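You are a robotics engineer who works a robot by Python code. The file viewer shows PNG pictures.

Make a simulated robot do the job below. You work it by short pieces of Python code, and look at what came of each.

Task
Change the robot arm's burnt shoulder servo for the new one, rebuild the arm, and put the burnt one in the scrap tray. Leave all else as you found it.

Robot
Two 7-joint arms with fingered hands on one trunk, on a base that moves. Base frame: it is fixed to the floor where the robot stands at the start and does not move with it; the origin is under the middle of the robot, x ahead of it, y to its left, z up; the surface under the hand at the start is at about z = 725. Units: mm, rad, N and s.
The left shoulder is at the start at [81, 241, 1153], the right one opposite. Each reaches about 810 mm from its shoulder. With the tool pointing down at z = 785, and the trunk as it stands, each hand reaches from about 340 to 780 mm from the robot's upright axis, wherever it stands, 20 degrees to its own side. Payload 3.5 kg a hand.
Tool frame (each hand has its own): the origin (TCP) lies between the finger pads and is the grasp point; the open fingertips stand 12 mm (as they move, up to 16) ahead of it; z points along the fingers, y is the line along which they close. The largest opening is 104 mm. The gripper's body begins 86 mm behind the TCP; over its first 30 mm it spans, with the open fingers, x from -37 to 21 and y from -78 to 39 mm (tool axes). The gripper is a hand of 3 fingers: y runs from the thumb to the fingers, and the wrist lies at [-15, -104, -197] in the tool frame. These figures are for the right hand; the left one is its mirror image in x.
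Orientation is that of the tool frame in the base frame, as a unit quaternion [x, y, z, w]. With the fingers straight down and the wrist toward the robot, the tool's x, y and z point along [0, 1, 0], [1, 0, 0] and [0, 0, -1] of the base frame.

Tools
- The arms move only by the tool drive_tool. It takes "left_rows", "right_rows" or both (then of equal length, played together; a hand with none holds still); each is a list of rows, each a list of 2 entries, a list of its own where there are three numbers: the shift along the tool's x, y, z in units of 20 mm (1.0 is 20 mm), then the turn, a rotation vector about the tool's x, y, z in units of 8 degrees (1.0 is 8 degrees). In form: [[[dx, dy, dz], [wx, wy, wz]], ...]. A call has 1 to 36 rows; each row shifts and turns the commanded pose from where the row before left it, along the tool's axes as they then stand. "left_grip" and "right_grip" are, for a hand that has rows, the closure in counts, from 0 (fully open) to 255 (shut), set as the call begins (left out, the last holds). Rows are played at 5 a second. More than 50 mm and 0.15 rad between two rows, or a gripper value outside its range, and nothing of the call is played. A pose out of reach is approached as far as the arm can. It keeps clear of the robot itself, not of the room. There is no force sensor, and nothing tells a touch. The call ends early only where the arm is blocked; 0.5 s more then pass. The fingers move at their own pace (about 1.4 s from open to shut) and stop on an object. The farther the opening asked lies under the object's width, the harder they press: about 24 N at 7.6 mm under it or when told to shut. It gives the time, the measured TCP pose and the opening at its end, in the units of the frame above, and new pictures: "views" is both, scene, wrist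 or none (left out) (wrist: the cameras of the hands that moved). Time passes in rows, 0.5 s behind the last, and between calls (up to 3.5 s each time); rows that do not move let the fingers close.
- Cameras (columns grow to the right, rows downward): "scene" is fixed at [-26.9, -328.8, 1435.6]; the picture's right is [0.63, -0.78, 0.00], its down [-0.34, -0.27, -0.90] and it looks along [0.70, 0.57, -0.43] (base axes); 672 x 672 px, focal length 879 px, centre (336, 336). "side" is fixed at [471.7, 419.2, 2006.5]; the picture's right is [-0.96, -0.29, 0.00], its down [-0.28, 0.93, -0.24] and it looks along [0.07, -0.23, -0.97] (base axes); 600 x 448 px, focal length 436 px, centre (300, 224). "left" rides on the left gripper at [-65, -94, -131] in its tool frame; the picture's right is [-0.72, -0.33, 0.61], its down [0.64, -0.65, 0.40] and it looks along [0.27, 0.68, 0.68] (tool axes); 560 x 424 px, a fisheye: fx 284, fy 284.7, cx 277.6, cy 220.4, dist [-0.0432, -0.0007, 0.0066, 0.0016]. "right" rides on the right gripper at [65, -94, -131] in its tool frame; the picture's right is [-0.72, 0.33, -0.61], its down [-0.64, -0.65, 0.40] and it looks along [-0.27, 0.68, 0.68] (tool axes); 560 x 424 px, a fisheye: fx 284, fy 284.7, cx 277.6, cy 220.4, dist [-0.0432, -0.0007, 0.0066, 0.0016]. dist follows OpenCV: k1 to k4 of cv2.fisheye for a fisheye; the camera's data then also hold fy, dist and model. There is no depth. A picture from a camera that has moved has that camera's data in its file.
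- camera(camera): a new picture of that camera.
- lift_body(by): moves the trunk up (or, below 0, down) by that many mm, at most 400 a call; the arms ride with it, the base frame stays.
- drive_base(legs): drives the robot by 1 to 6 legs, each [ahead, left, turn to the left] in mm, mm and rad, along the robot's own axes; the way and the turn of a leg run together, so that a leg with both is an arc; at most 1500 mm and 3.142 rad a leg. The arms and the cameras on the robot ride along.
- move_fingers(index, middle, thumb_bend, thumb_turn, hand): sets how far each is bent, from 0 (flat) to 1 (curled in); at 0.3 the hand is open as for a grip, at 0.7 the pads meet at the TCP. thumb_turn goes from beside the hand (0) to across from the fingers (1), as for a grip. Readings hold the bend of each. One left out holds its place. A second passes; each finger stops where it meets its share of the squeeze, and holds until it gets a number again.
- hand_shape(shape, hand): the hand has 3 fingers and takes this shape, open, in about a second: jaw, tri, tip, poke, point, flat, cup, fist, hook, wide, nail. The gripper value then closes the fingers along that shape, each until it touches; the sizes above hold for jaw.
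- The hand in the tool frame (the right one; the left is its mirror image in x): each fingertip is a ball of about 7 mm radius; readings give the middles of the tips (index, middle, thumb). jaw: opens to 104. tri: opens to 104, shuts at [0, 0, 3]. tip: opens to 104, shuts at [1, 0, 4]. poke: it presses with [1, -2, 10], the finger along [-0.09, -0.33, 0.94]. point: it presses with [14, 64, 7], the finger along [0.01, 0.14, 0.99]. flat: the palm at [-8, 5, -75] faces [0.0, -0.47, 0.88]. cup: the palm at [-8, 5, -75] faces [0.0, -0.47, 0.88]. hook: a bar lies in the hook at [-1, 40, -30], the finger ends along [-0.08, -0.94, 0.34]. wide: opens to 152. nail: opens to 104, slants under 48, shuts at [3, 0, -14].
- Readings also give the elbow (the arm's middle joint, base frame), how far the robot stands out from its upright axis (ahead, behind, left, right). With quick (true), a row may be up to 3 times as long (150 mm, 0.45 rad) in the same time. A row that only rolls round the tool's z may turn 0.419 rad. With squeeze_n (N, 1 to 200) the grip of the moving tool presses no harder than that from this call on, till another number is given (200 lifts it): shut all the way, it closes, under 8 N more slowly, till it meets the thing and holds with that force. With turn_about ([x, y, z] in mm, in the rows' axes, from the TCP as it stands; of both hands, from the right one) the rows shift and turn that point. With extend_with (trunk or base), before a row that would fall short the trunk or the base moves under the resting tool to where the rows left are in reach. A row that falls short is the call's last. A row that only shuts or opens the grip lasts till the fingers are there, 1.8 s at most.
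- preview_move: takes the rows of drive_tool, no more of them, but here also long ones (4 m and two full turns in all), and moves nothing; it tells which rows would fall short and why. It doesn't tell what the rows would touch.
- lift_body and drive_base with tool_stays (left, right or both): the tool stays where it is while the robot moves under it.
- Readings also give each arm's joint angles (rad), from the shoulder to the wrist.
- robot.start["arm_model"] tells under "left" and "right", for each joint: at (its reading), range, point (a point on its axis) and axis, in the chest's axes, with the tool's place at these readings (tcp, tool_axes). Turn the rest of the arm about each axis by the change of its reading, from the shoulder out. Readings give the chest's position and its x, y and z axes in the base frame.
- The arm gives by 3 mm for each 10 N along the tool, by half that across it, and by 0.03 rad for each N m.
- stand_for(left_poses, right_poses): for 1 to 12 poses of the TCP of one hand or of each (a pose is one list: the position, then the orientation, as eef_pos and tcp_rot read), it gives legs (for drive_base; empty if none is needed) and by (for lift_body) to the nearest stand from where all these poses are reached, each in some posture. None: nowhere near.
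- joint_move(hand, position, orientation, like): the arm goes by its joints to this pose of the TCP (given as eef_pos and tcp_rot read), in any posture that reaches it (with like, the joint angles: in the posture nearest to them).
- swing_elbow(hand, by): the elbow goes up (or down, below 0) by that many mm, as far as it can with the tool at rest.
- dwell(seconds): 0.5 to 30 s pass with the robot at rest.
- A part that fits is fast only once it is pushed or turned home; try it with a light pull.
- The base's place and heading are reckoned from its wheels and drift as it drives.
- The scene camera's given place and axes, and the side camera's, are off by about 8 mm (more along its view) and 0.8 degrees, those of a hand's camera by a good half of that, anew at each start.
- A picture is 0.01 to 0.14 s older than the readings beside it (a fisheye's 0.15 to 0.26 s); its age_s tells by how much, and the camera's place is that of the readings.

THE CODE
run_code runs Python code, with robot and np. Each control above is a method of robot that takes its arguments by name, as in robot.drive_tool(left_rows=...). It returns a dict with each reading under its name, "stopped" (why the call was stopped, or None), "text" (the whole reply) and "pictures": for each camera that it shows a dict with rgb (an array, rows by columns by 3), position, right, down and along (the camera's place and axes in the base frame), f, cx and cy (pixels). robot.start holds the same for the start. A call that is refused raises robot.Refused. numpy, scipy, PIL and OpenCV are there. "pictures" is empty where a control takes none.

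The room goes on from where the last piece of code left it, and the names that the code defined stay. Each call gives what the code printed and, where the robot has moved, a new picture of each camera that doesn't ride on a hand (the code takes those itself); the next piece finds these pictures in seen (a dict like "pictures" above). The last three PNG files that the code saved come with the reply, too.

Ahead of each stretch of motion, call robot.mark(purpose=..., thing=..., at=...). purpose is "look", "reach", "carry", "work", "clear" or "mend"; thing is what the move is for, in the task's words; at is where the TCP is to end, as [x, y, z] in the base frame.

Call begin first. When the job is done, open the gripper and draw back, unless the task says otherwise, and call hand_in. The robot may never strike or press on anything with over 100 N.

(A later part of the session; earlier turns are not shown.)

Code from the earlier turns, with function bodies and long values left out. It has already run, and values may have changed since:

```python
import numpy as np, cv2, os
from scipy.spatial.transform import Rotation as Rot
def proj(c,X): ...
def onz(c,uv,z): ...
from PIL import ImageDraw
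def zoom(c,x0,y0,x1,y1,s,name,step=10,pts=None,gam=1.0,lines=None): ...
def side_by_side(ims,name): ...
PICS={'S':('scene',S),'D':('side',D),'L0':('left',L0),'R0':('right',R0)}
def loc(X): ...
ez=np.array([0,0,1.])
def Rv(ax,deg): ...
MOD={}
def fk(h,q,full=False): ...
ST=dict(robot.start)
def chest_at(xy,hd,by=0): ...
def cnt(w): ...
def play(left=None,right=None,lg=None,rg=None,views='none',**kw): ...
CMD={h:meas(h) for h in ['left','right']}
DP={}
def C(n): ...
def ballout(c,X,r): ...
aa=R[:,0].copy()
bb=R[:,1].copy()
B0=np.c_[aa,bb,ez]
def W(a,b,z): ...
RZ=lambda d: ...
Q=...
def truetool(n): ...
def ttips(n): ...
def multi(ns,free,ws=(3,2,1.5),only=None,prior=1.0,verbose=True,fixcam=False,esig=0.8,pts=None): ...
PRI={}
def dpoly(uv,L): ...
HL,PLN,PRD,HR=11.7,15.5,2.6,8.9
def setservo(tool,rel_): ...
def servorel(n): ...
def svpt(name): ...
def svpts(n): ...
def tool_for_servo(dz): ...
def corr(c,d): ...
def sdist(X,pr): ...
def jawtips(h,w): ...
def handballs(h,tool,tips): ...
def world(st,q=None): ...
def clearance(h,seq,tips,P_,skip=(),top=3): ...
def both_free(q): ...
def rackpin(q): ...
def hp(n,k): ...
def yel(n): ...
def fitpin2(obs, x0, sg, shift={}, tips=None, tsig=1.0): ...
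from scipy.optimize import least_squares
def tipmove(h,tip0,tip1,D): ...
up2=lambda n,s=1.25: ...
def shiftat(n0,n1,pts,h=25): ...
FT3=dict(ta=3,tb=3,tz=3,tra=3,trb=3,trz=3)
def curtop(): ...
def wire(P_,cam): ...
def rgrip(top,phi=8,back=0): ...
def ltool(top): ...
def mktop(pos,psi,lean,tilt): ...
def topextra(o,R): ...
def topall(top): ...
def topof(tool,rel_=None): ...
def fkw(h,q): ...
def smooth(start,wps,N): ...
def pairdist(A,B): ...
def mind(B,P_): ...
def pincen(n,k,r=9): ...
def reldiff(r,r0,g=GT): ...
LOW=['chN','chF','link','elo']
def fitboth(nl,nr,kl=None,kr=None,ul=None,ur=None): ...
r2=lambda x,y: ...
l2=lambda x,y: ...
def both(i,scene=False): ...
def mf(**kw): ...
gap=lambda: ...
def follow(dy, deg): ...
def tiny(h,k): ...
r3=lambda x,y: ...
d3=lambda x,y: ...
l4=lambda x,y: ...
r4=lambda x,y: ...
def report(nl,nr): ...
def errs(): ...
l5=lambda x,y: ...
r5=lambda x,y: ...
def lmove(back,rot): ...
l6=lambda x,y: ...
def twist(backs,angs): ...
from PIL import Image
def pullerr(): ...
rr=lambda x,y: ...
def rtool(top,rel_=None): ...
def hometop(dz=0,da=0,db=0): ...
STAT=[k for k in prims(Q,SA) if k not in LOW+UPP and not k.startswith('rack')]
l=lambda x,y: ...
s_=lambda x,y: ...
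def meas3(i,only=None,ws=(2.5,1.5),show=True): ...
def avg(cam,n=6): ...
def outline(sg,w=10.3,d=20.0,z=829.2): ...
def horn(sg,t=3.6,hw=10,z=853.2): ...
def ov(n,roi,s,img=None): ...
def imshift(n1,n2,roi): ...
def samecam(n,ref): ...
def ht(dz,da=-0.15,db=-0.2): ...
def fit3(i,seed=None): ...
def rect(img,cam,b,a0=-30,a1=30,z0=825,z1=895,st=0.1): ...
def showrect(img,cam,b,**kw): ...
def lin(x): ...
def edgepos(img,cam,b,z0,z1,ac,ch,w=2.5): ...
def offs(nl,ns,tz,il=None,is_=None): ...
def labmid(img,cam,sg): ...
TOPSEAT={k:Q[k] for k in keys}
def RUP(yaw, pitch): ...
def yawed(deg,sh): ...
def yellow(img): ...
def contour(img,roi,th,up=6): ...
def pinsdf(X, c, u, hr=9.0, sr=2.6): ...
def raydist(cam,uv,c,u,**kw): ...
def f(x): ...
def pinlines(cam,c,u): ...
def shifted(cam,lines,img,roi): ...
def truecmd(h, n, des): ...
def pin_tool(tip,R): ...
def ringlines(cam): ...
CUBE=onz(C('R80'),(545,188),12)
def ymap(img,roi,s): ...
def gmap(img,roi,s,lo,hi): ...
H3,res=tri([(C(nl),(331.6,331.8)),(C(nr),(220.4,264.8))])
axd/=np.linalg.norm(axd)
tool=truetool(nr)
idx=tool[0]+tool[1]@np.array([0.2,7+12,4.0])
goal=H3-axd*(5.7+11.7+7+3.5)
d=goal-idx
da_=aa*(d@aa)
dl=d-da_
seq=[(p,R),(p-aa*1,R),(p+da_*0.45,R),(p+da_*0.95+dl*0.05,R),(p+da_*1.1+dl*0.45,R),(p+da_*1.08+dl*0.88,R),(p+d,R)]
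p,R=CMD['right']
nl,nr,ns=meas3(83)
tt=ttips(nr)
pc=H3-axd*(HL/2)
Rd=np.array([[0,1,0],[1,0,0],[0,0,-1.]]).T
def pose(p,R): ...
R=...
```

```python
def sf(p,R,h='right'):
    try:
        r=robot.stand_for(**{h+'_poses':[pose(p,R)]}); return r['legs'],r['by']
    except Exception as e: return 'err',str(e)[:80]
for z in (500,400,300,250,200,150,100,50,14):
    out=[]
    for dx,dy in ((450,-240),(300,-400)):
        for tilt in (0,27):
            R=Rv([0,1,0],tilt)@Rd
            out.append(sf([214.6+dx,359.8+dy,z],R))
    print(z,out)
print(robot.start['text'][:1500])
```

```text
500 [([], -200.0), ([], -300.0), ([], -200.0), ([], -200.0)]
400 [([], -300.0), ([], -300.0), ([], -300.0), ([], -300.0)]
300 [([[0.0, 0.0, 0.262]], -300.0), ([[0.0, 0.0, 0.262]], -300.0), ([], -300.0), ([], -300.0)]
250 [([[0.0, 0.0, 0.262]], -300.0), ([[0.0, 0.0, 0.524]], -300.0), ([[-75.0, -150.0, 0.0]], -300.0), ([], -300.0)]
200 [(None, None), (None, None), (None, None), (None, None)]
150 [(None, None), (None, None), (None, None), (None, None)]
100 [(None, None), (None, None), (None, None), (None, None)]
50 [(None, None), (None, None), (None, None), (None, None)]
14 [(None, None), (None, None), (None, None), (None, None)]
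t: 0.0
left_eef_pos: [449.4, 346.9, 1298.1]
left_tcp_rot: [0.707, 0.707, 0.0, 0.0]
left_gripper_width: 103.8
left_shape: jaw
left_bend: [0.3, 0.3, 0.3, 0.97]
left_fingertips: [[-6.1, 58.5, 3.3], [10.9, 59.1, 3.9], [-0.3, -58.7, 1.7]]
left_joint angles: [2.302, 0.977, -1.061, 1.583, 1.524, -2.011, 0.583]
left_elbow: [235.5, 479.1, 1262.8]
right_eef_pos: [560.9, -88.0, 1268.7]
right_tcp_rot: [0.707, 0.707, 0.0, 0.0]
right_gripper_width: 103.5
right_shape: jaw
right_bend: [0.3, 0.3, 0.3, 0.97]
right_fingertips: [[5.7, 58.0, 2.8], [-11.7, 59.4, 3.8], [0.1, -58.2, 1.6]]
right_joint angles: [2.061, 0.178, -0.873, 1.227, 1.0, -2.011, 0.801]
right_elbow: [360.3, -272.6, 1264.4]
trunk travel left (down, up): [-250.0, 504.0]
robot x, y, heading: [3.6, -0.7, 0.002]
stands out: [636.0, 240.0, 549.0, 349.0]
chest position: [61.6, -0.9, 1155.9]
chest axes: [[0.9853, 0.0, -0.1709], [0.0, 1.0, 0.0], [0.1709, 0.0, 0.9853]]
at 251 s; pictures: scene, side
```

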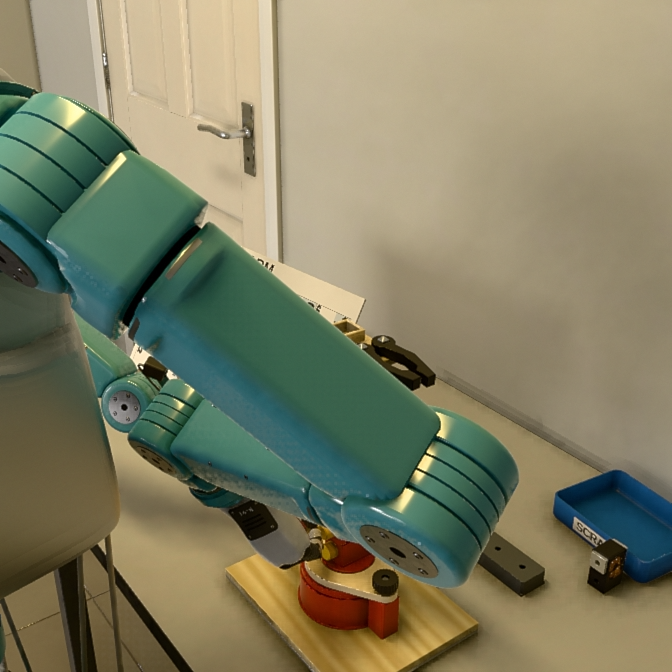

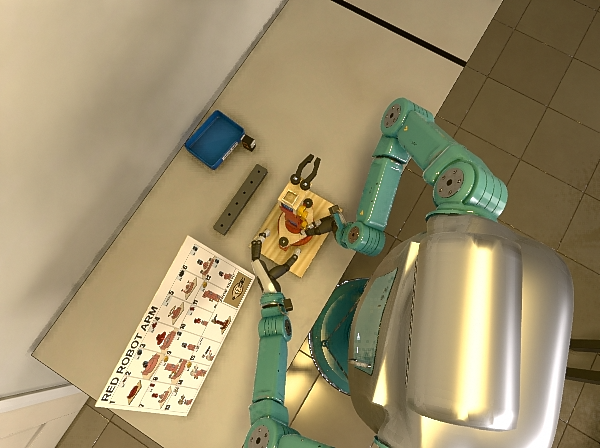

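```python
am=robot.start['arm_model']['right']; print(am)
from scipy.optimize import minimize
h='right'; rng=MOD[h]['rng']
for by in (-250,):
    ch=chest_at((0,0),0,by); print('chest',ch[0],np.degrees(np.arcsin(ch[1][2,0])))
    best_=None
    for s_ in range(20):
        q0=np.random.RandomState(s_).uniform(rng[:,0],rng[:,1])*0.5
        o=minimize(lambda q:(ch[0]+ch[1]@fk(h,q)[0])[2],q0,bounds=rng,method='L-BFGS-B')
        if best_ is None or o.fun<best_.fun: best_=o
    p_,R_,P_=fk(h,best_.x,True)[:3]; print(best_.fun,best_.x.round(2),(ch[0]+ch[1]@p_).round(),(ch[1]@R_).round(2),[(ch[0]+ch[1]@x).round().tolist() for x in P_])
```

```text
{'at': [2.06054, 0.17872, -0.87301, 1.22732, 1.0006, -2.00992, 0.80146], 'range': [[-1.15192, 2.96706], [-0.40143, 2.56563], [-2.56563, 2.56563], [0.03491, 2.51327], [-2.86234, 2.86234], [-2.00713, 2.00713], [-3.00197, 3.00197]], 'point': [[20.0, -173.5, 0.0], [20.0, -240.5, 0.0], [98.6, -256.6, 41.9], [276.7, -272.4, 157.7], [312.7, -226.6, 231.0], [335.7, -103.5, 373.0], [375.8, -103.6, 335.3]], 'axis': [[0.0, -1.0, 0.0], [0.4704, 0.0, -0.8825], [0.8684, -0.1777, 0.4629], [-0.4612, -0.6322, 0.6226], [0.1211, 0.6502, 0.75], [0.4911, -0.6959, 0.524], [0.7293, -0.0006, -0.6842]], 'slides': [False, False, False, False, False, False, False], 'tcp': [472.2, -88.5, 196.4], 'tool_axes': [[0.0007, 1.0, -0.0001], [0.9853, -0.0006, 0.1707], [0.1707, -0.0002, -0.9853]]}
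chest [125.    0.  913.4] -20.540000000000003
99.77456965695114 [ 0.35 -0.09  1.51  0.2   0.37  0.07 -0.62] [ 144. -241.  100.] [[ 0.95  0.24 -0.2 ]
 [ 0.3  -0.85  0.43]
 [-0.07 -0.47 -0.88]] [[144.0, -174.0, 906.0], [144.0, -240.0, 906.0], [143.0, -232.0, 816.0], [144.0, -240.0, 603.0], [142.0, -221.0, 512.0], [144.0, -240.0, 323.0], [143.0, -250.0, 269.0]]
at 251 s; pictures: none, as the robot has not moved
```

```python
print(list(PICS.keys()))
c=C('S'); uv=proj(c,W(0,14,1080))[0]; print(uv)
ims=[zoom(c,uv[0]-45,uv[1]-45,uv[0]+45,uv[1]+45,8,None,gam=0.8)]
for n in PICS:
    if PICS[n][0]=='side':
        c=C(n); uv=proj(c,W(0,14,1080))[0]; ims.append(zoom(c,uv[0]-25,uv[1]-25,uv[0]+25,uv[1]+25,14,None,gam=0.8)); print(n); break
side_by_side(ims,'a.png')
# hand pictures that had the top of the toy in view at the start
for n in PICS:
    if PICS[n][0] in('left','right') and n[1:].isdigit() and int(n[1:])<32:
        try:
            c=C(n); X=W(0,14,1085); d=X-c['position']; uv=proj(c,X)[0]
            if d@c['along']>0.3*np.linalg.norm(d) and 10<uv[0]<550 and 10<uv[1]<414: print(n,uv.round(),round(np.linalg.norm(d)))
        except Exception as e: print(n,e)
```

```text
['S', 'D', 'L0', 'R0', 'R1', 'L1', 'S1', 'R2', 'L2', 'R3', 'L3', 'R4', 'L4', 'S4', 'R5', 'R6', 'L6', 'R7', 'L7', 'S7', 'R8', 'L8', 'R9', 'L9', 'R10', 'L10', 'S10', 'D10', 'R11', 'L11', 'R12', 'L12', 'R13', 'L13', 'R14', 'R15', 'L15', 'S15', 'D15', 'R16', 'S16', 'L16', 'R17', 'S17', 'R18', 'S18', 'S19', 'R19', 'R20', 'S20', 'L20', 'R21', 'L22', 'R22', 'R23', 'R24', 'R25', 'S25', 'R26', 'S26', 'L26', 'R27', 'S27', 'R28', 'S28', 'R29', 'S29', 'R30', 'R31', 'S31', 'R32', 'L32', 'D32', 'S32', 'R33', 'L33', 'L34', 'R34', 'D34', 'S34', 'L35', 'D35', 'S35', 'L36', 'D36', 'S36', 'R36', 'L37', 'L38', 'S38', 'R38',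 'D38', 'L39', 'R39', 'D39', 'S39', 'L40', 'R40', 'L41', 'R41', 'L42', 'R42', 'L43', 'R43', 'D43', 'L44', 'R44', 'D44', 'L45', 'R45', 'D45', 'L46', 'R46', 'D46', 'L47', 'R47', 'D47', 'L48', 'R48', 'D48', 'L49', 'R49', 'D49', 'L50', 'R50', 'D50', 'L51', 'R51', 'D51', 'L52', 'R52', 'D52', 'L53', 'R53', 'D53', 'L54', 'R54', 'D54', 'L55', 'R55', 'D55', 'L56', 'R56', 'D56', 'L57', 'R57', 'D57', 'L58', 'R58', 'D58', 'L59', 'R59', 'D59', 'S59', 'D60', 'L61', 'R61', 'D61', 'L62', 'R62', 'D62', 'L63', 'R63', 'D63', 'L64', 'R64', 'D64', 'L65', 'R65', 'D65', 'L66', 'R66', 'D66', 'L67', 'R67', 'D67', 'L68', 'R68', 'D68', 'S68', 'L69', 'R69', 'S69', 'L70', 'R70', 'S70', 'L71', 'R71', 'S71', 'L72', 'R72', 'S72', 'L73', 'R73', 'S73', 'L74', 'R74', 'S74', 'L75', 'R75', 'S75', 'L76', 'R76', 'S76', 'D76', 'R77', 'R78', 'R79', 'L80', 'R80', 'S80', 'L81', 'R81', 'S81', 'L82', 'R82', 'S82', 'L83', 'R83', 'S83']
[341.47 319.36]
D
L0 [443. 150.] 427
R0 [ 48. 177.] 378
R1 [367. 384.] 393
R2 [393. 383.] 378
L2 [495.  89.] 205
R3 [408. 381.] 364
R4 [409. 380.] 364
R5 [409. 380.] 365
R6 [400. 382.] 372
R7 [369. 385.] 397
R8 [367. 386.] 398
L8 [481.  16.] 167
R9 [368. 386.] 398
L9 [448.  58.] 147
R10 [368. 386.] 398
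L10 [448.  59.] 147
R11 [423. 398.] 383
L11 [502. 167.] 278
R12 [418. 398.] 384
L12 [502. 167.] 278
R13 [419. 398.] 384
L13 [502. 167.] 279
R14 [420. 398.] 383
R15 [402. 401.] 396
L15 [502. 167.] 278
L16 [503. 169.] 279
L20 [503. 169.] 279
R21 [541. 301.] 236
L22 [501. 168.] 279
R26 [544. 296.] 245
L26 [501. 166.] 279
at 251 s; pictures: a.png
```

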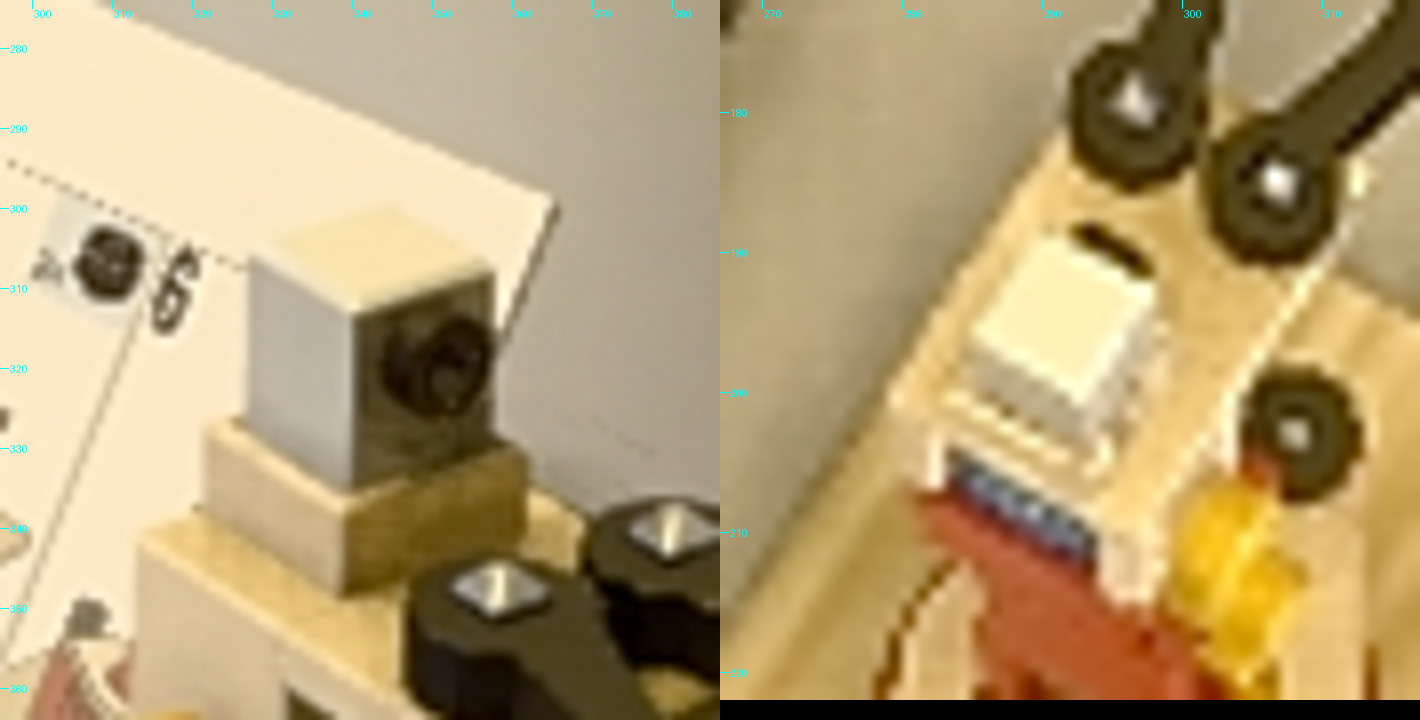

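```python
ims=[]
for n,h in(('L9',55),('L11',35),('L2',45)):
    c=C(n); uv=proj(c,W(0,14,1078))[0]; ims.append(zoom(c,uv[0]-h,max(0,uv[1]-h),min(560,uv[0]+h),uv[1]+h,520/2/h,None,gam=0.8))
side_by_side(ims,'a.png')
zoom(C('L0'),0,0,560,424,2.6,'b.png',step=20)
zoom(C('D76'),85,225,265,425,6,'c.png',step=20)
```

```text
at 251 s; pictures: a.png, b.png, c.png
```

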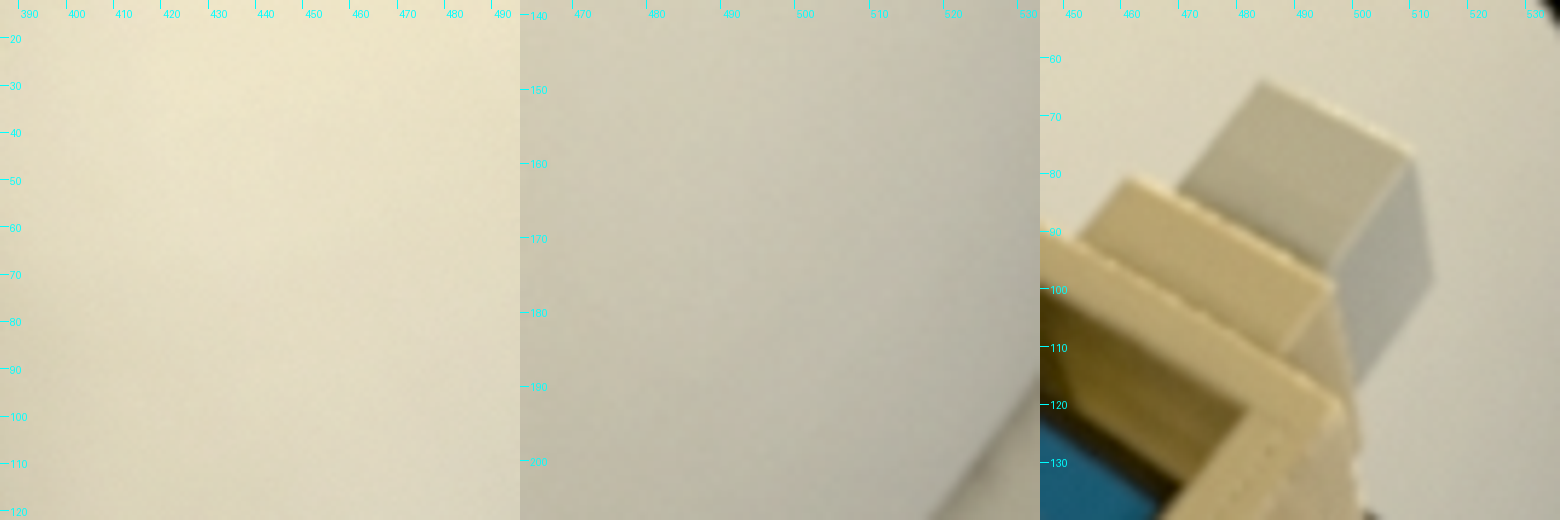

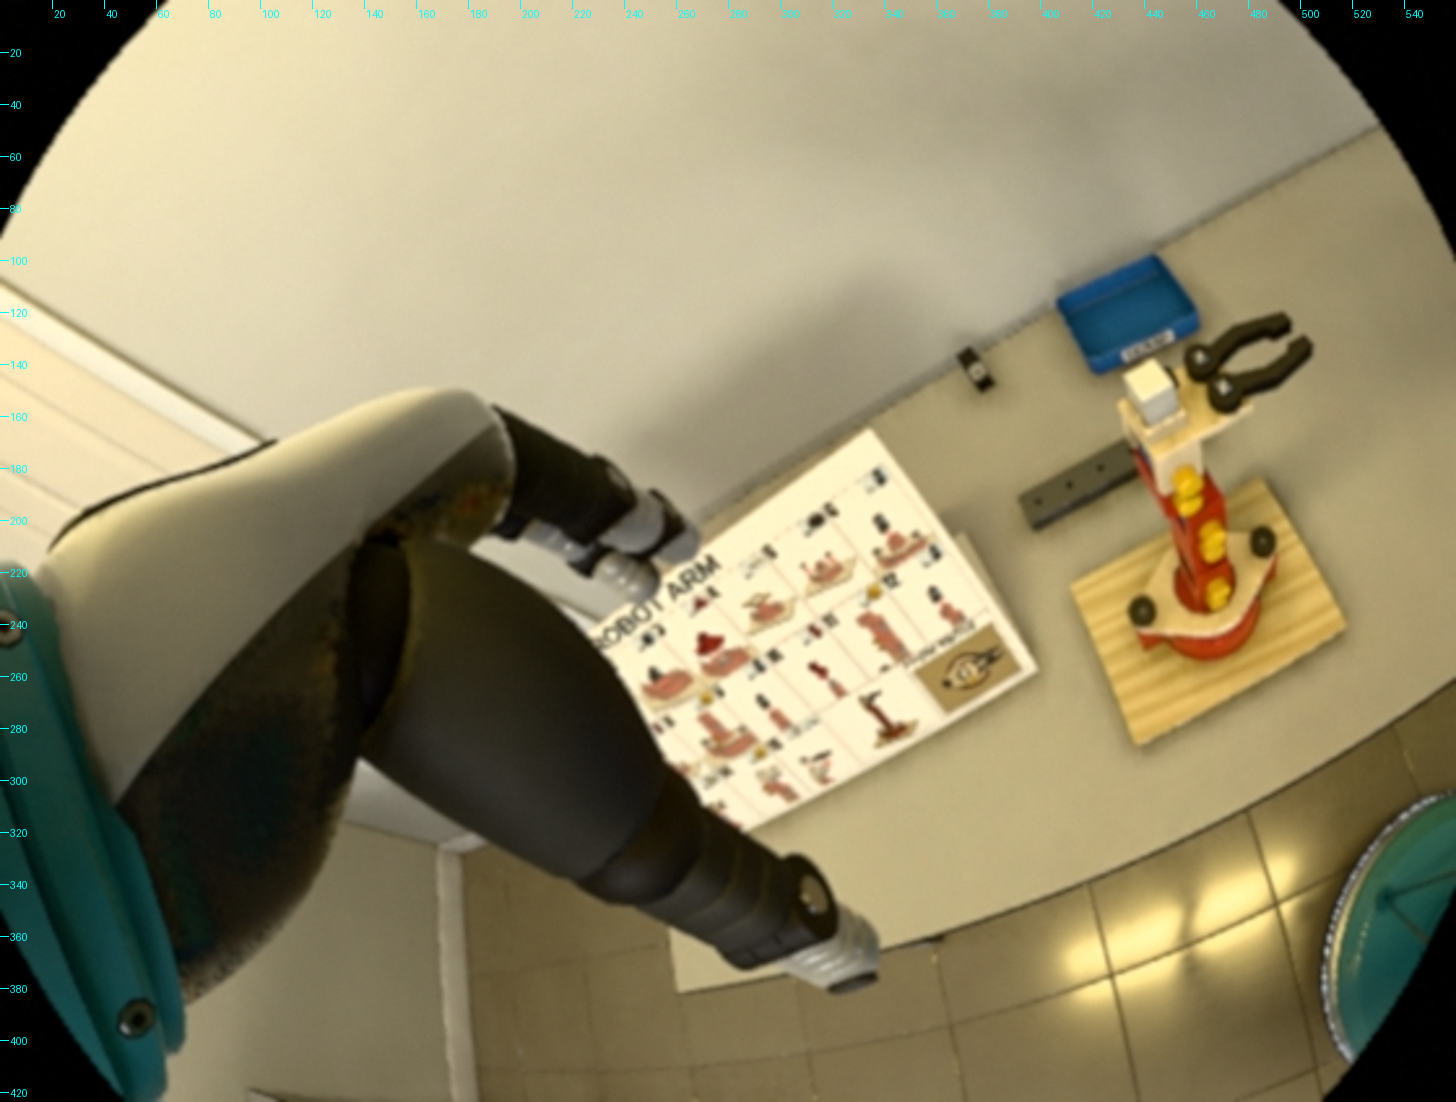

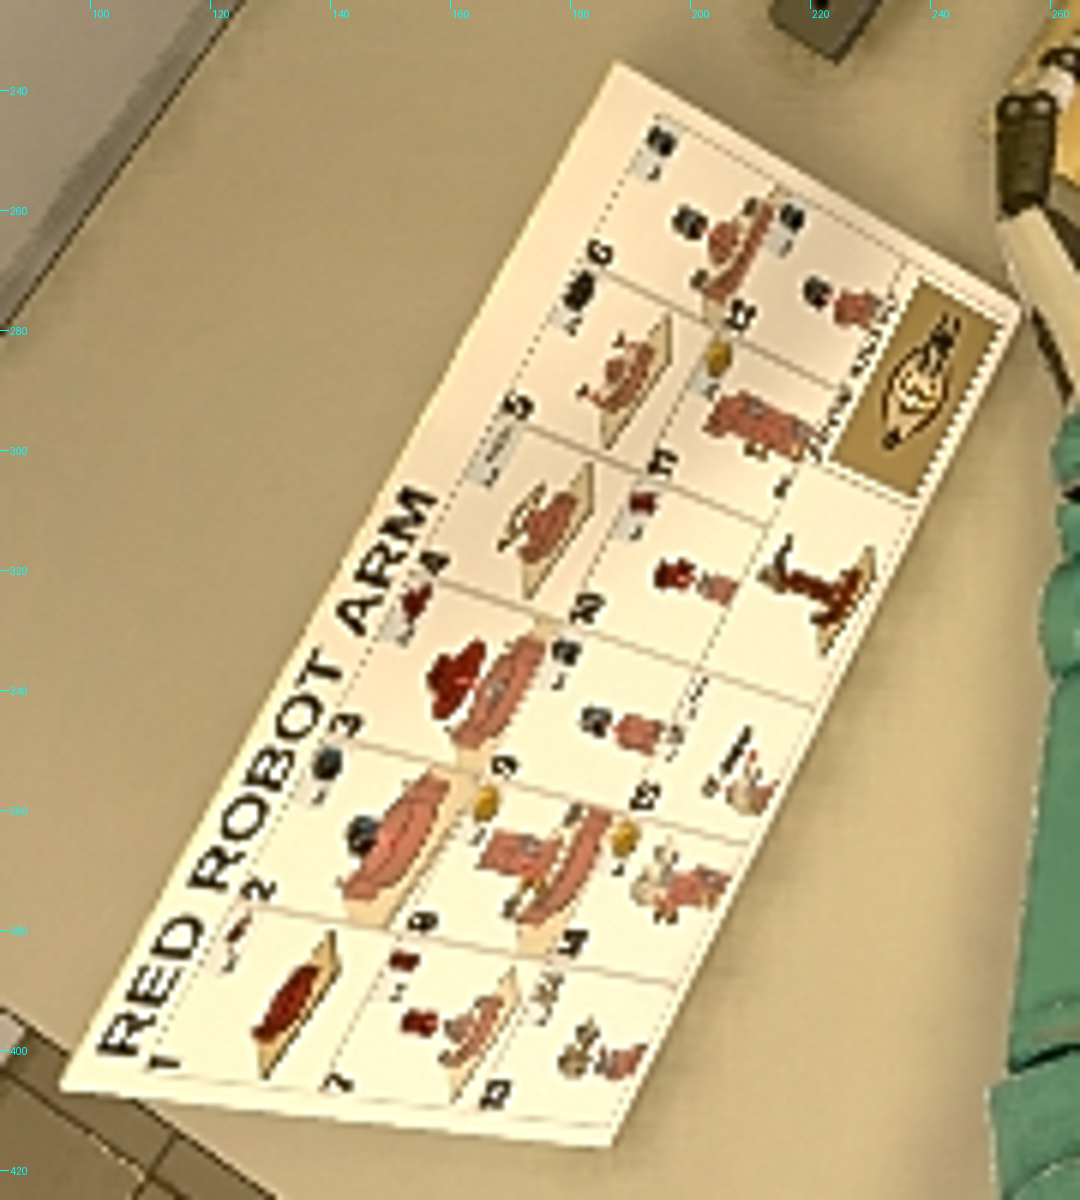

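```python
hits=[]
for n in PICS:
    try:
        c=C(n); d=CUBE-c['position']; uv=proj(c,CUBE)[0]; h_,w_=c['rgb'].shape[:2]
        if d@c['along']>0.2*np.linalg.norm(d) and 0<uv[0]<w_ and 0<uv[1]<h_ and (PICS[n][0] in('side','scene') or np.hypot(uv[0]-277,uv[1]-220)<290): hits.append((n,uv.round()))
    except Exception as e: pass
print(hits, proj(C('D76'),CUBE))
sel=[h for h in hits if h[0][0] in 'LR']
ims=[]
for n,uv in sel[:32]:
    im=zoom(C(n),uv[0]-20,uv[1]-20,uv[0]+20,uv[1]+20,4.8,None,gam=0.7,step=100); ImageDraw.Draw(im).text((5,175),n,fill=(255,255,0)); ims.append(im)
o=Image.new('RGB',(192*8,192*4))
for i,im in enumerate(ims): o.paste(im,(192*(i%8),192*(i//8)))
o.save('a.png')
for uv in ((565,343),(599,343),(563,372),(599,375)): print(uv,[onz(C('D76'),uv,z).round() for z in (0,700)])
```

```text
[('D', array([508., 299.])), ('D10', array([508., 299.])), ('D15', array([508., 299.])), ('D32', array([508., 299.])), ('D34', array([508., 299.])), ('D35', array([508., 299.])), ('D36', array([508., 298.])), ('D38', array([508., 298.])), ('D39', array([508., 299.])), ('D43', array([508., 299.])), ('D44', array([508., 299.])), ('D45', array([508., 299.])), ('D46', array([508., 299.])), ('D47', array([508., 299.])), ('D48', array([508., 299.])), ('D49', array([508., 299.])), ('D50', array([508., 299.])), ('D51', array([508., 299.])), ('D52', array([508., 299.])), ('D53', array([508., 299.])), ('D54', array([508., 299.])), ('D55', array([508., 299.])), ('D56', array([508., 299.])), ('D57', array([508., 299.])), ('D58', array([508., 299.])), ('D59', array([508., 299.])), ('D60', array([508., 299.])), ('D61', array([508., 299.])), ('D62', array([508., 298.])), ('D63', array([508., 299.])), ('D64', array([508., 299.])), ('D65', array([508., 299.])), ('D66', array([508.,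 299.])), ('D67', array([508., 299.])), ('D68', array([508., 299.])), ('D76', array([508., 299.])), ('R80', array([545., 188.])), ('R81', array([536., 179.])), ('R82', array([533., 176.])), ('R83', array([533., 176.]))] [[507.82 298.7 ]]
(565, 343) [array([-656.,  124.,    0.]), array([-263.,  227.,  700.])]
(599, 343) [array([-800.,   82.,    0.]), array([-356.,  199.,  700.])]
(563, 372) [array([-665.,  249.,    0.]), array([-269.,  308.,  700.])]
(599, 375) [array([-817.,  217.,    0.]), array([-367.,  287.,  700.])]
at 251 s; pictures: a.png
```

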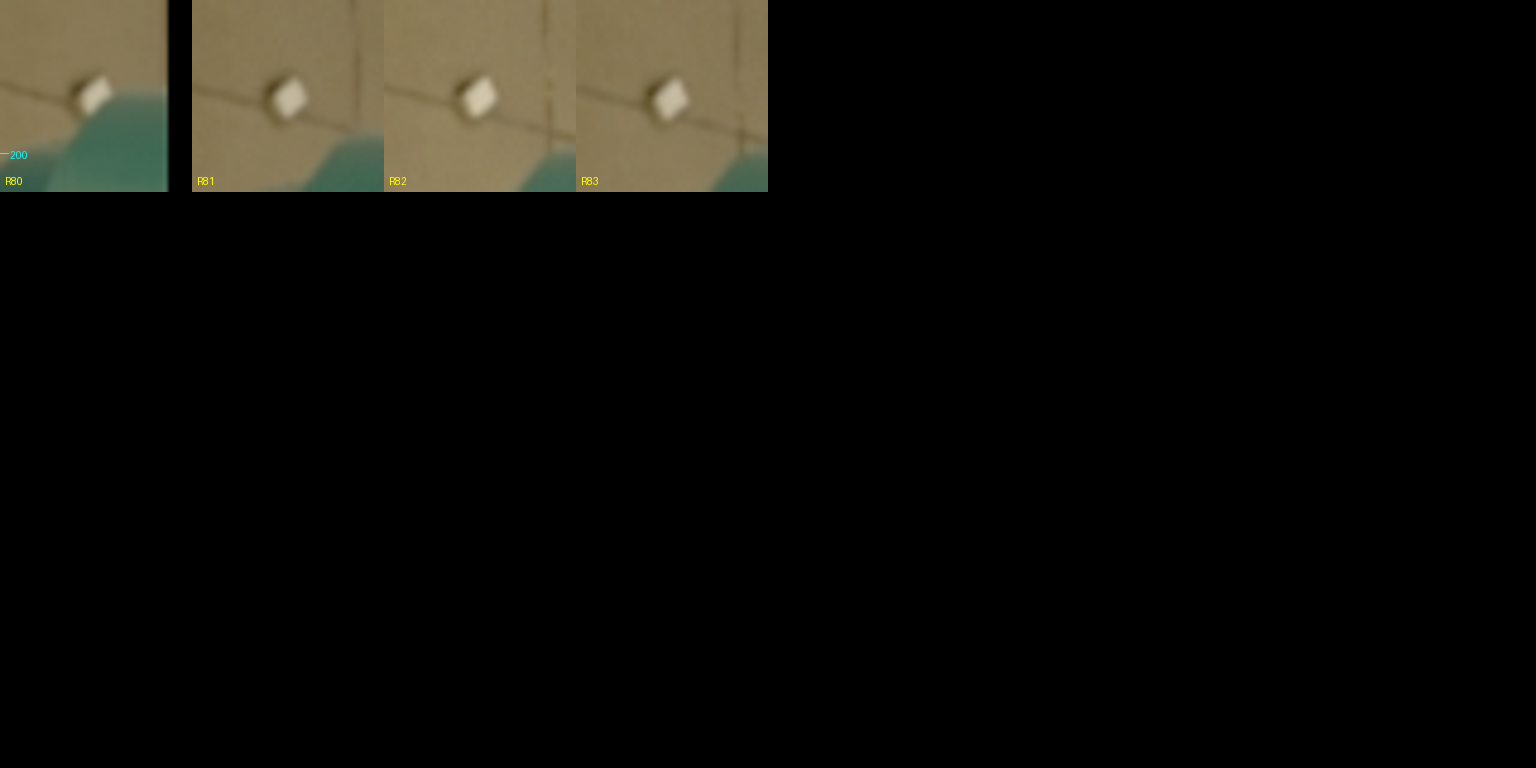

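```python
zoom(C('D'),0,0,600,448,2.4,'a.png',gam=0.7,step=50,pts=[(508,299)])
zoom(C('S'),0,0,672,672,1.5,'b.png',gam=0.7,step=50)
zoom(C('R0'),0,0,560,424,2.2,'c.png',gam=0.7,step=50)
```

```text
at 251 s; pictures: a.png, b.png, c.png
```

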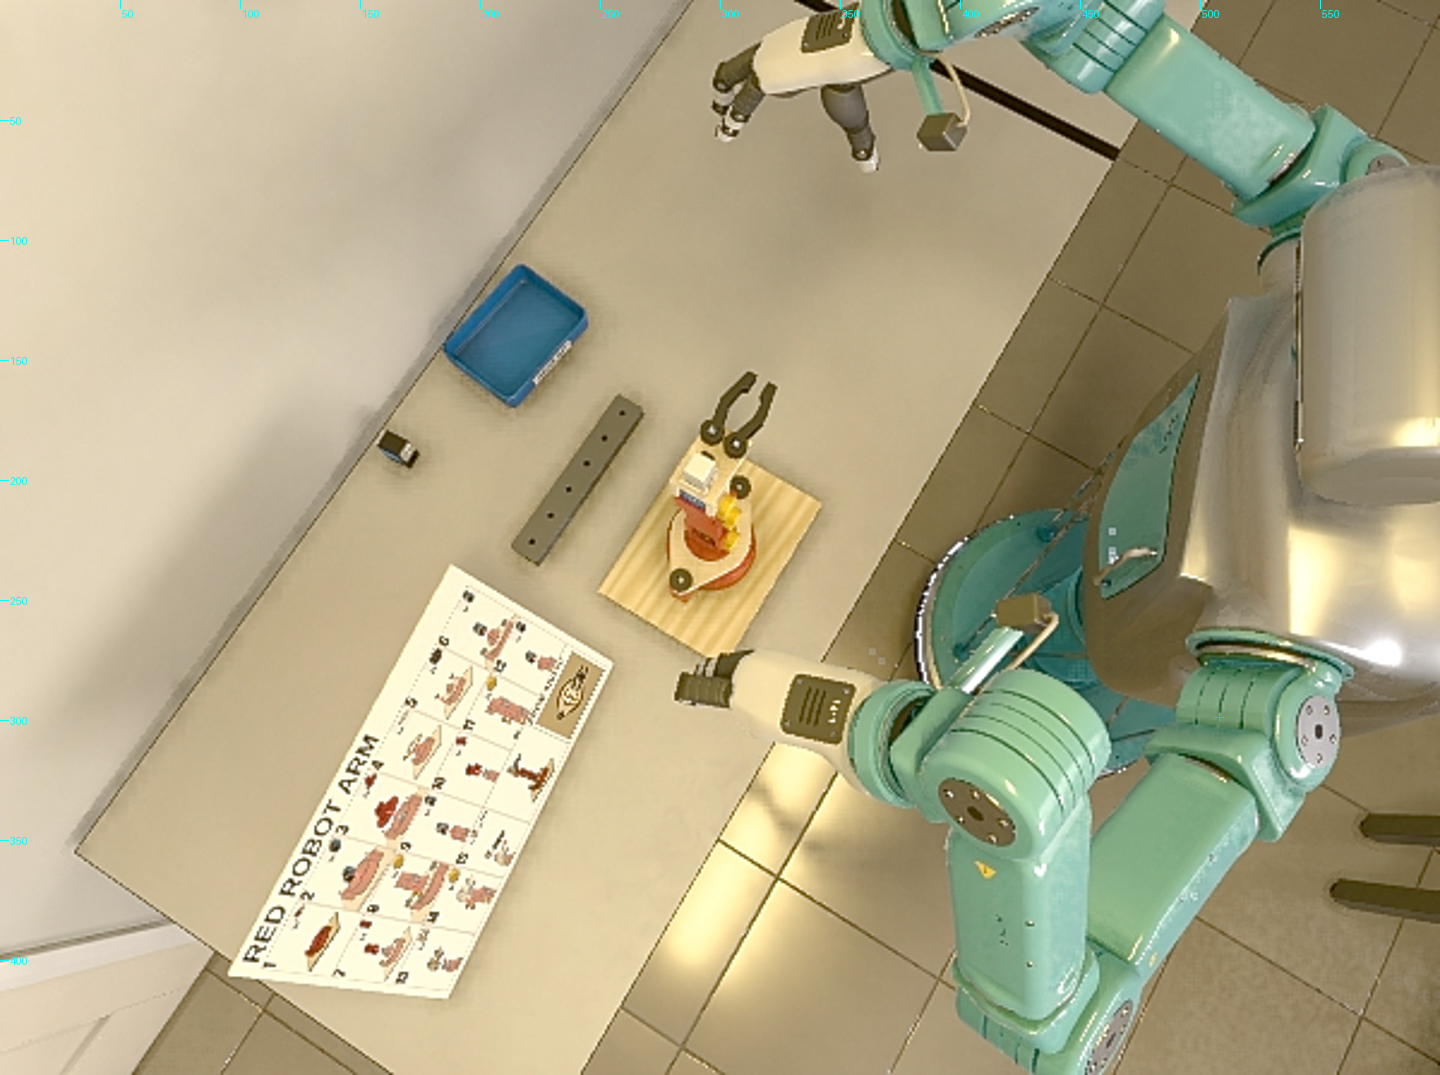

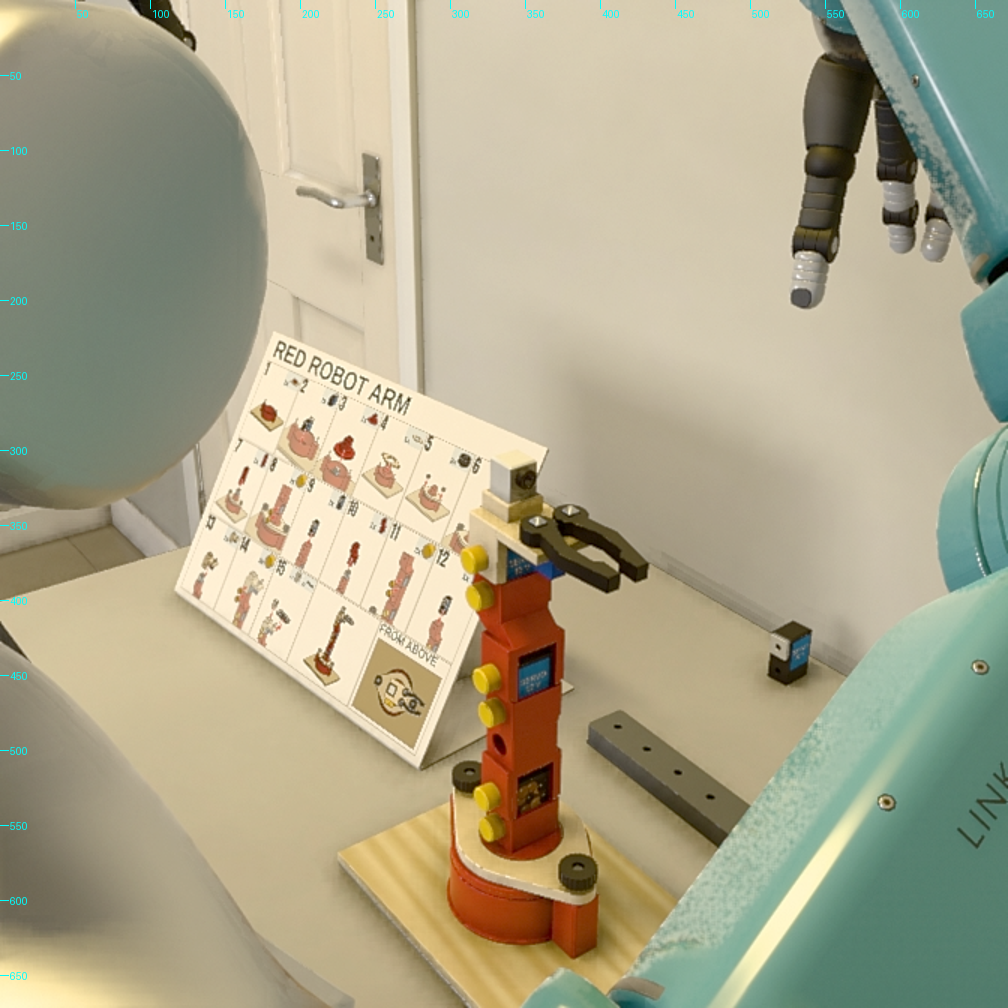

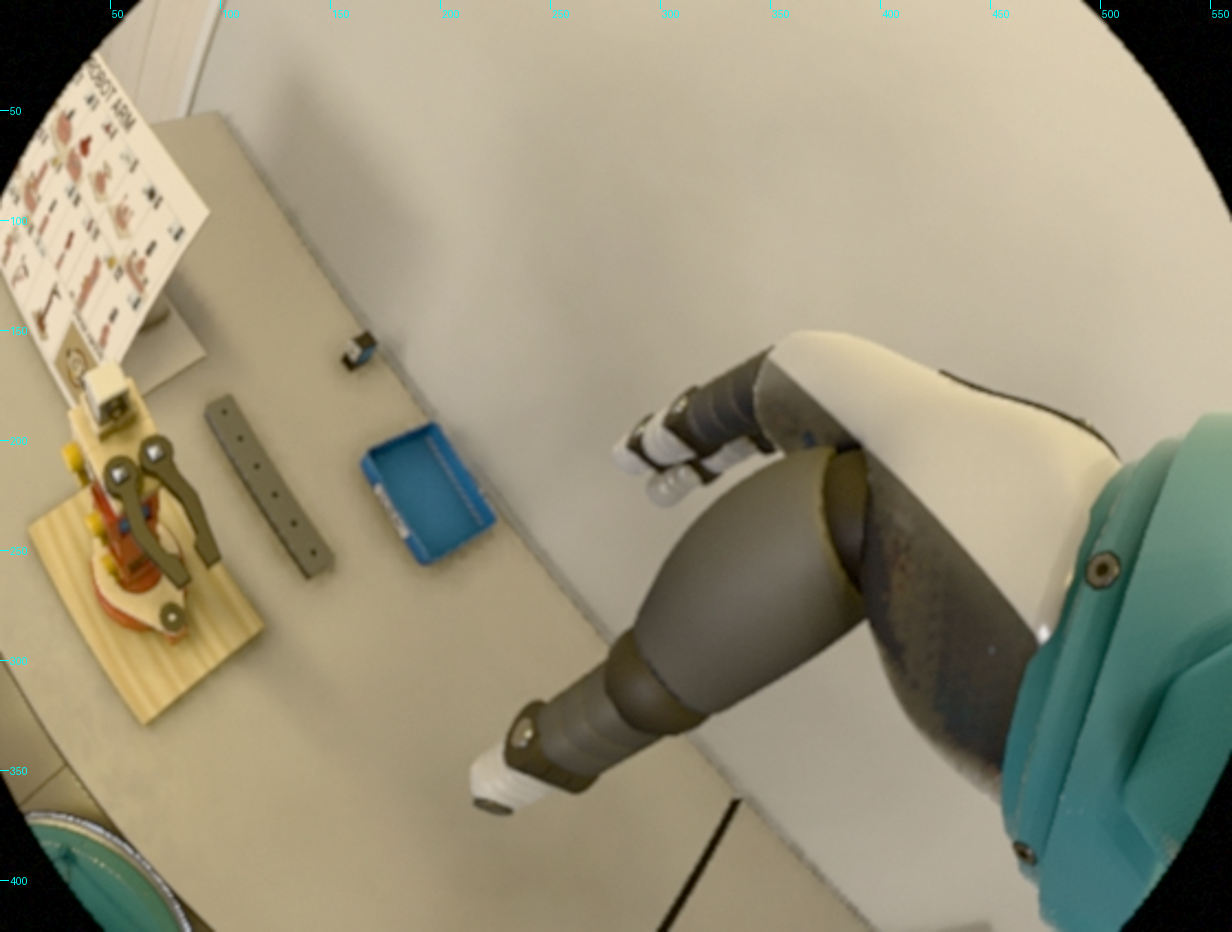

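```python
best_=[]
TC=W(364,-112,745)
for n in PICS:
    try:
        c=C(n); d=TC-c['position']; uv=proj(c,TC)[0]; h_,w_=c['rgb'].shape[:2]
        if PICS[n][0] in('left','right') and d@c['along']>0.2*np.linalg.norm(d) and 20<uv[0]<w_-20 and 20<uv[1]<h_-20: best_.append((round(np.linalg.norm(d)),n,uv.round().tolist()))
    except Exception as e: pass
print(sorted(best_)[:12])
ims=[]
for d,n,uv in sorted(best_)[:12:2]:
    h=int(284*110/d); im=zoom(C(n),uv[0]-h,uv[1]-h,uv[0]+h,uv[1]+h,500/2/h,None,gam=0.7,step=20); ImageDraw.Draw(im).text((5,480),n,fill=(255,255,0)); ims.append(im)
o=Image.new('RGB',(1500,1000))
for i,im in enumerate(ims): o.paste(im,(500*(i%3),500*(i//3)))
o.save('a.png')
side_by_side([zoom(C('S69'),540,455,672,605,6,None,gam=0.7),zoom(C('D76'),178,102,262,178,9,None,gam=0.7)],'b.png')
```

```text
[(287, 'R23', [269.0, 298.0]), (289, 'R22', [264.0, 297.0]), (337, 'R30', [387.0, 251.0]), (341, 'R19', [375.0, 253.0]), (344, 'R18', [372.0, 256.0]), (346, 'R29', [374.0, 257.0]), (351, 'R17', [365.0, 259.0]), (353, 'R16', [361.0, 263.0]), (356, 'R31', [360.0, 263.0]), (389, 'R78', [21.0, 225.0]), (395, 'R77', [24.0, 229.0]), (410, 'R79', [32.0, 243.0])]
at 251 s; pictures: a.png, b.png
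```

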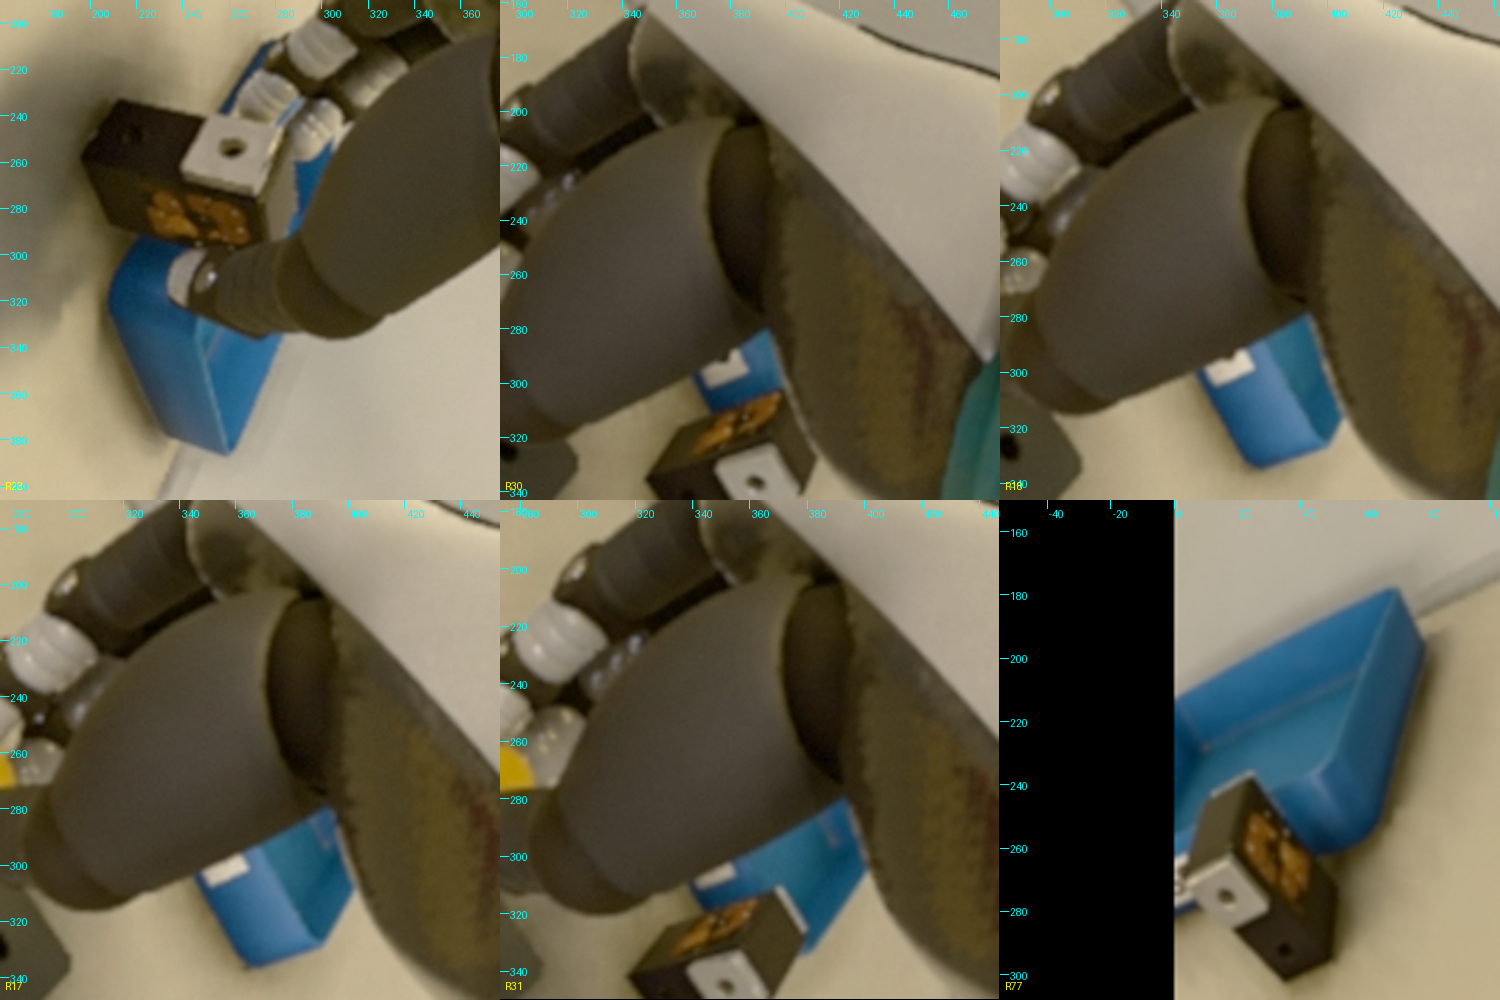

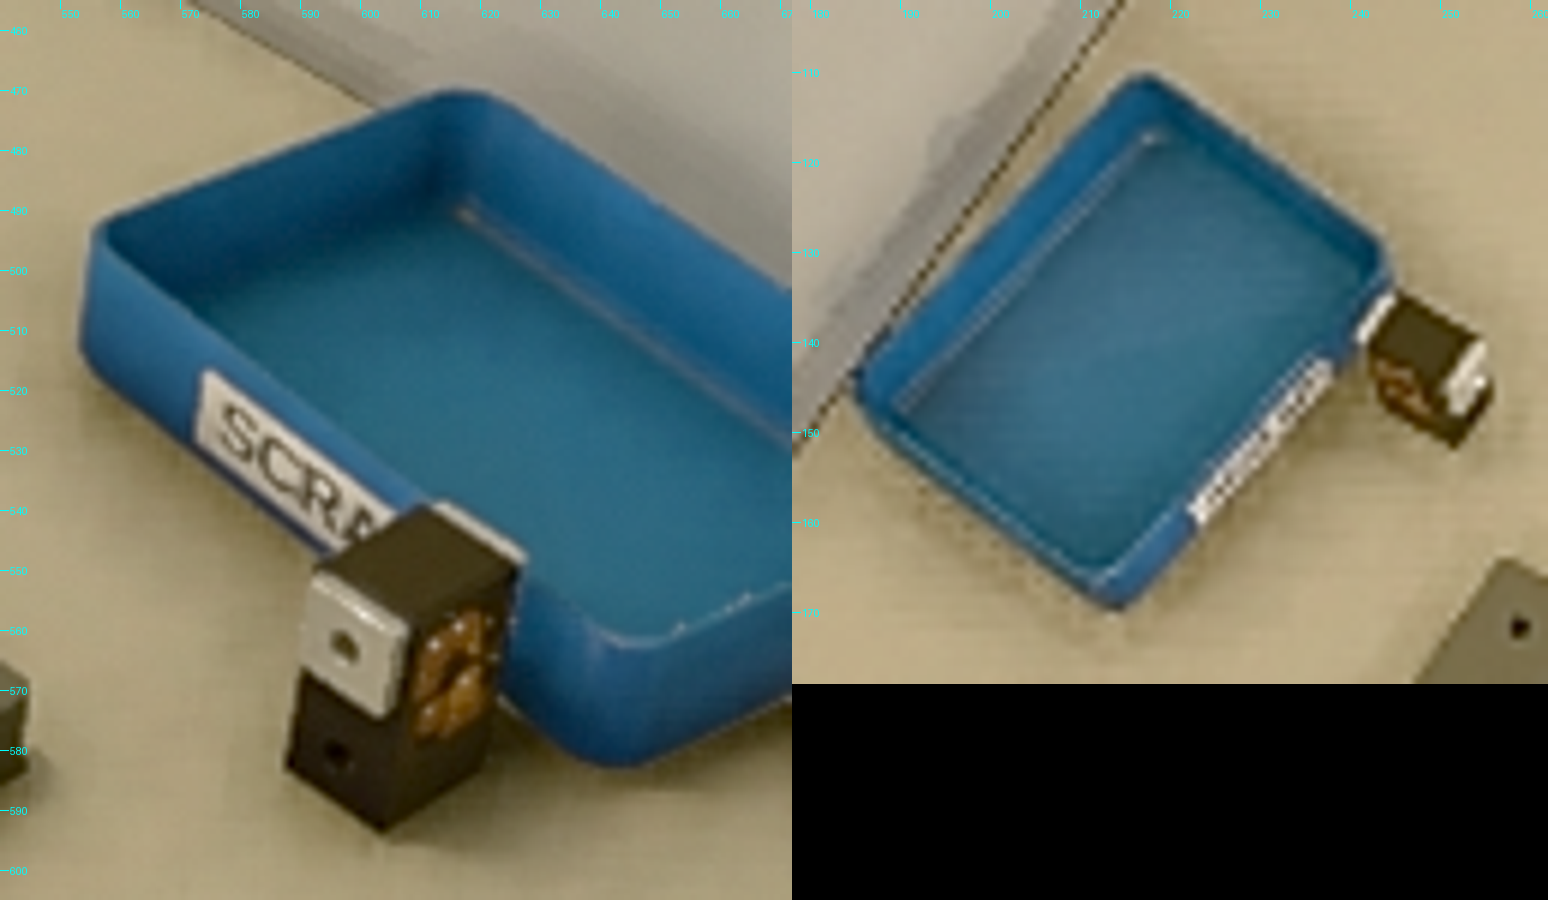

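```python
def rrect(ha,hb,r,n=8):
    out=[]
    for k,(sa_,sb_) in enumerate(((1,1),(-1,1),(-1,-1),(1,-1))):
        for t in np.linspace(k*np.pi/2,(k+1)*np.pi/2,n): out.append([sa_*(ha-r)+r*np.cos(t),sb_*(hb-r)+r*np.sin(t)])
    out=np.array(out+out[:1]); o2=[]
    for p,q in zip(out[:-1],out[1:]): o2+=list(np.linspace(p,q,max(2,int(np.linalg.norm(q-p)/6)),endpoint=False))
    return np.array(o2+[out[0]])
def traylines(x):
    ca,cb,yw,ha,hb,r,H=x[:7]; P2=rrect(ha,hb,r); R=B0@RZ(yw); o=W(ca,cb,727)
    return [o+np.c_[P2,np.full(len(P2),z)]@R.T for z in(H,0.8)]
s6=lambda x,y:(540+x/6,455+y/6); d9=lambda x,y:(178+(x-792)/9,102+y/9)
ob_=[('S69',0,s6(*p)) for p in[(105,218),(250,162),(400,100),(460,88),(510,108),(650,200),(790,290),(100,240),(200,332),(400,492),(560,612),(620,645),(700,618),(785,586)]]
ob_+=[('S69',1,s6(*p)) for p in[(100,380),(200,458),(320,552),(520,710),(580,757),(625,768),(700,740),(785,700)]]
ob_+=[('D76',0,d9(*p)) for p in[(1145,72),(1050,155),(950,265),(865,362),(1260,150),(1370,230),(1105,588),(1000,510),(900,430),(1170,525)]]
ob_+=[('D76',1,d9(*p)) for p in[(1115,610),(1050,570),(900,455),(1160,570)]]
def f(x):
    L=traylines(x); r=[]
    for n,k,uv in ob_: r.append(dpoly(np.array(uv)+(x[7:9] if n=='D76' else 0),proj(C(n),L[k])))
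    return np.r_[r,x[7:9]/0.7]
s=least_squares(f,[364,-112,0,54,77,12,30,0,0],loss='soft_l1'); TRAY=s.x; print(TRAY.round(1),np.abs(s.fun).round(1))
ims=[]
for n,roi,sc in(('S69',(540,455,672,605),4),('D76',(178,102,262,178),6),('R80',(40,85,135,200),5)):
    ims.append(zoom(C(n),*roi,sc,None,gam=0.7,lines=[proj(C(n),L) for L in traylines(TRAY)]))
side_by_side(ims,'a.png')
# wall and table edges
for uv in((d9(800,455)),d9(1110,10)): print('table back edge',loc(onz(C('D76'),uv,727)).round())
```

```text
[ 364.7 -109.7   -7.2   59.7   79.2   11.5   31.1   -0.2    0.2] [0.1 0.1 0.8 0.1 0.6 0.3 0.4 1.1 0.2 1.  0.6 0.4 1.5 0.4 0.  0.2 0.4 0.6 0.2 0.2 0.5 0.5 0.1 0.4 0.3 0.1 0.1 0.1 1.2 0.3 0.6 0.8 0.1 0.1 0.  0.5 0.3 0.3]
table back edge [446. -20. 727.]
table back edge [ 449. -219.  727.]
at 251 s; pictures: a.png
```

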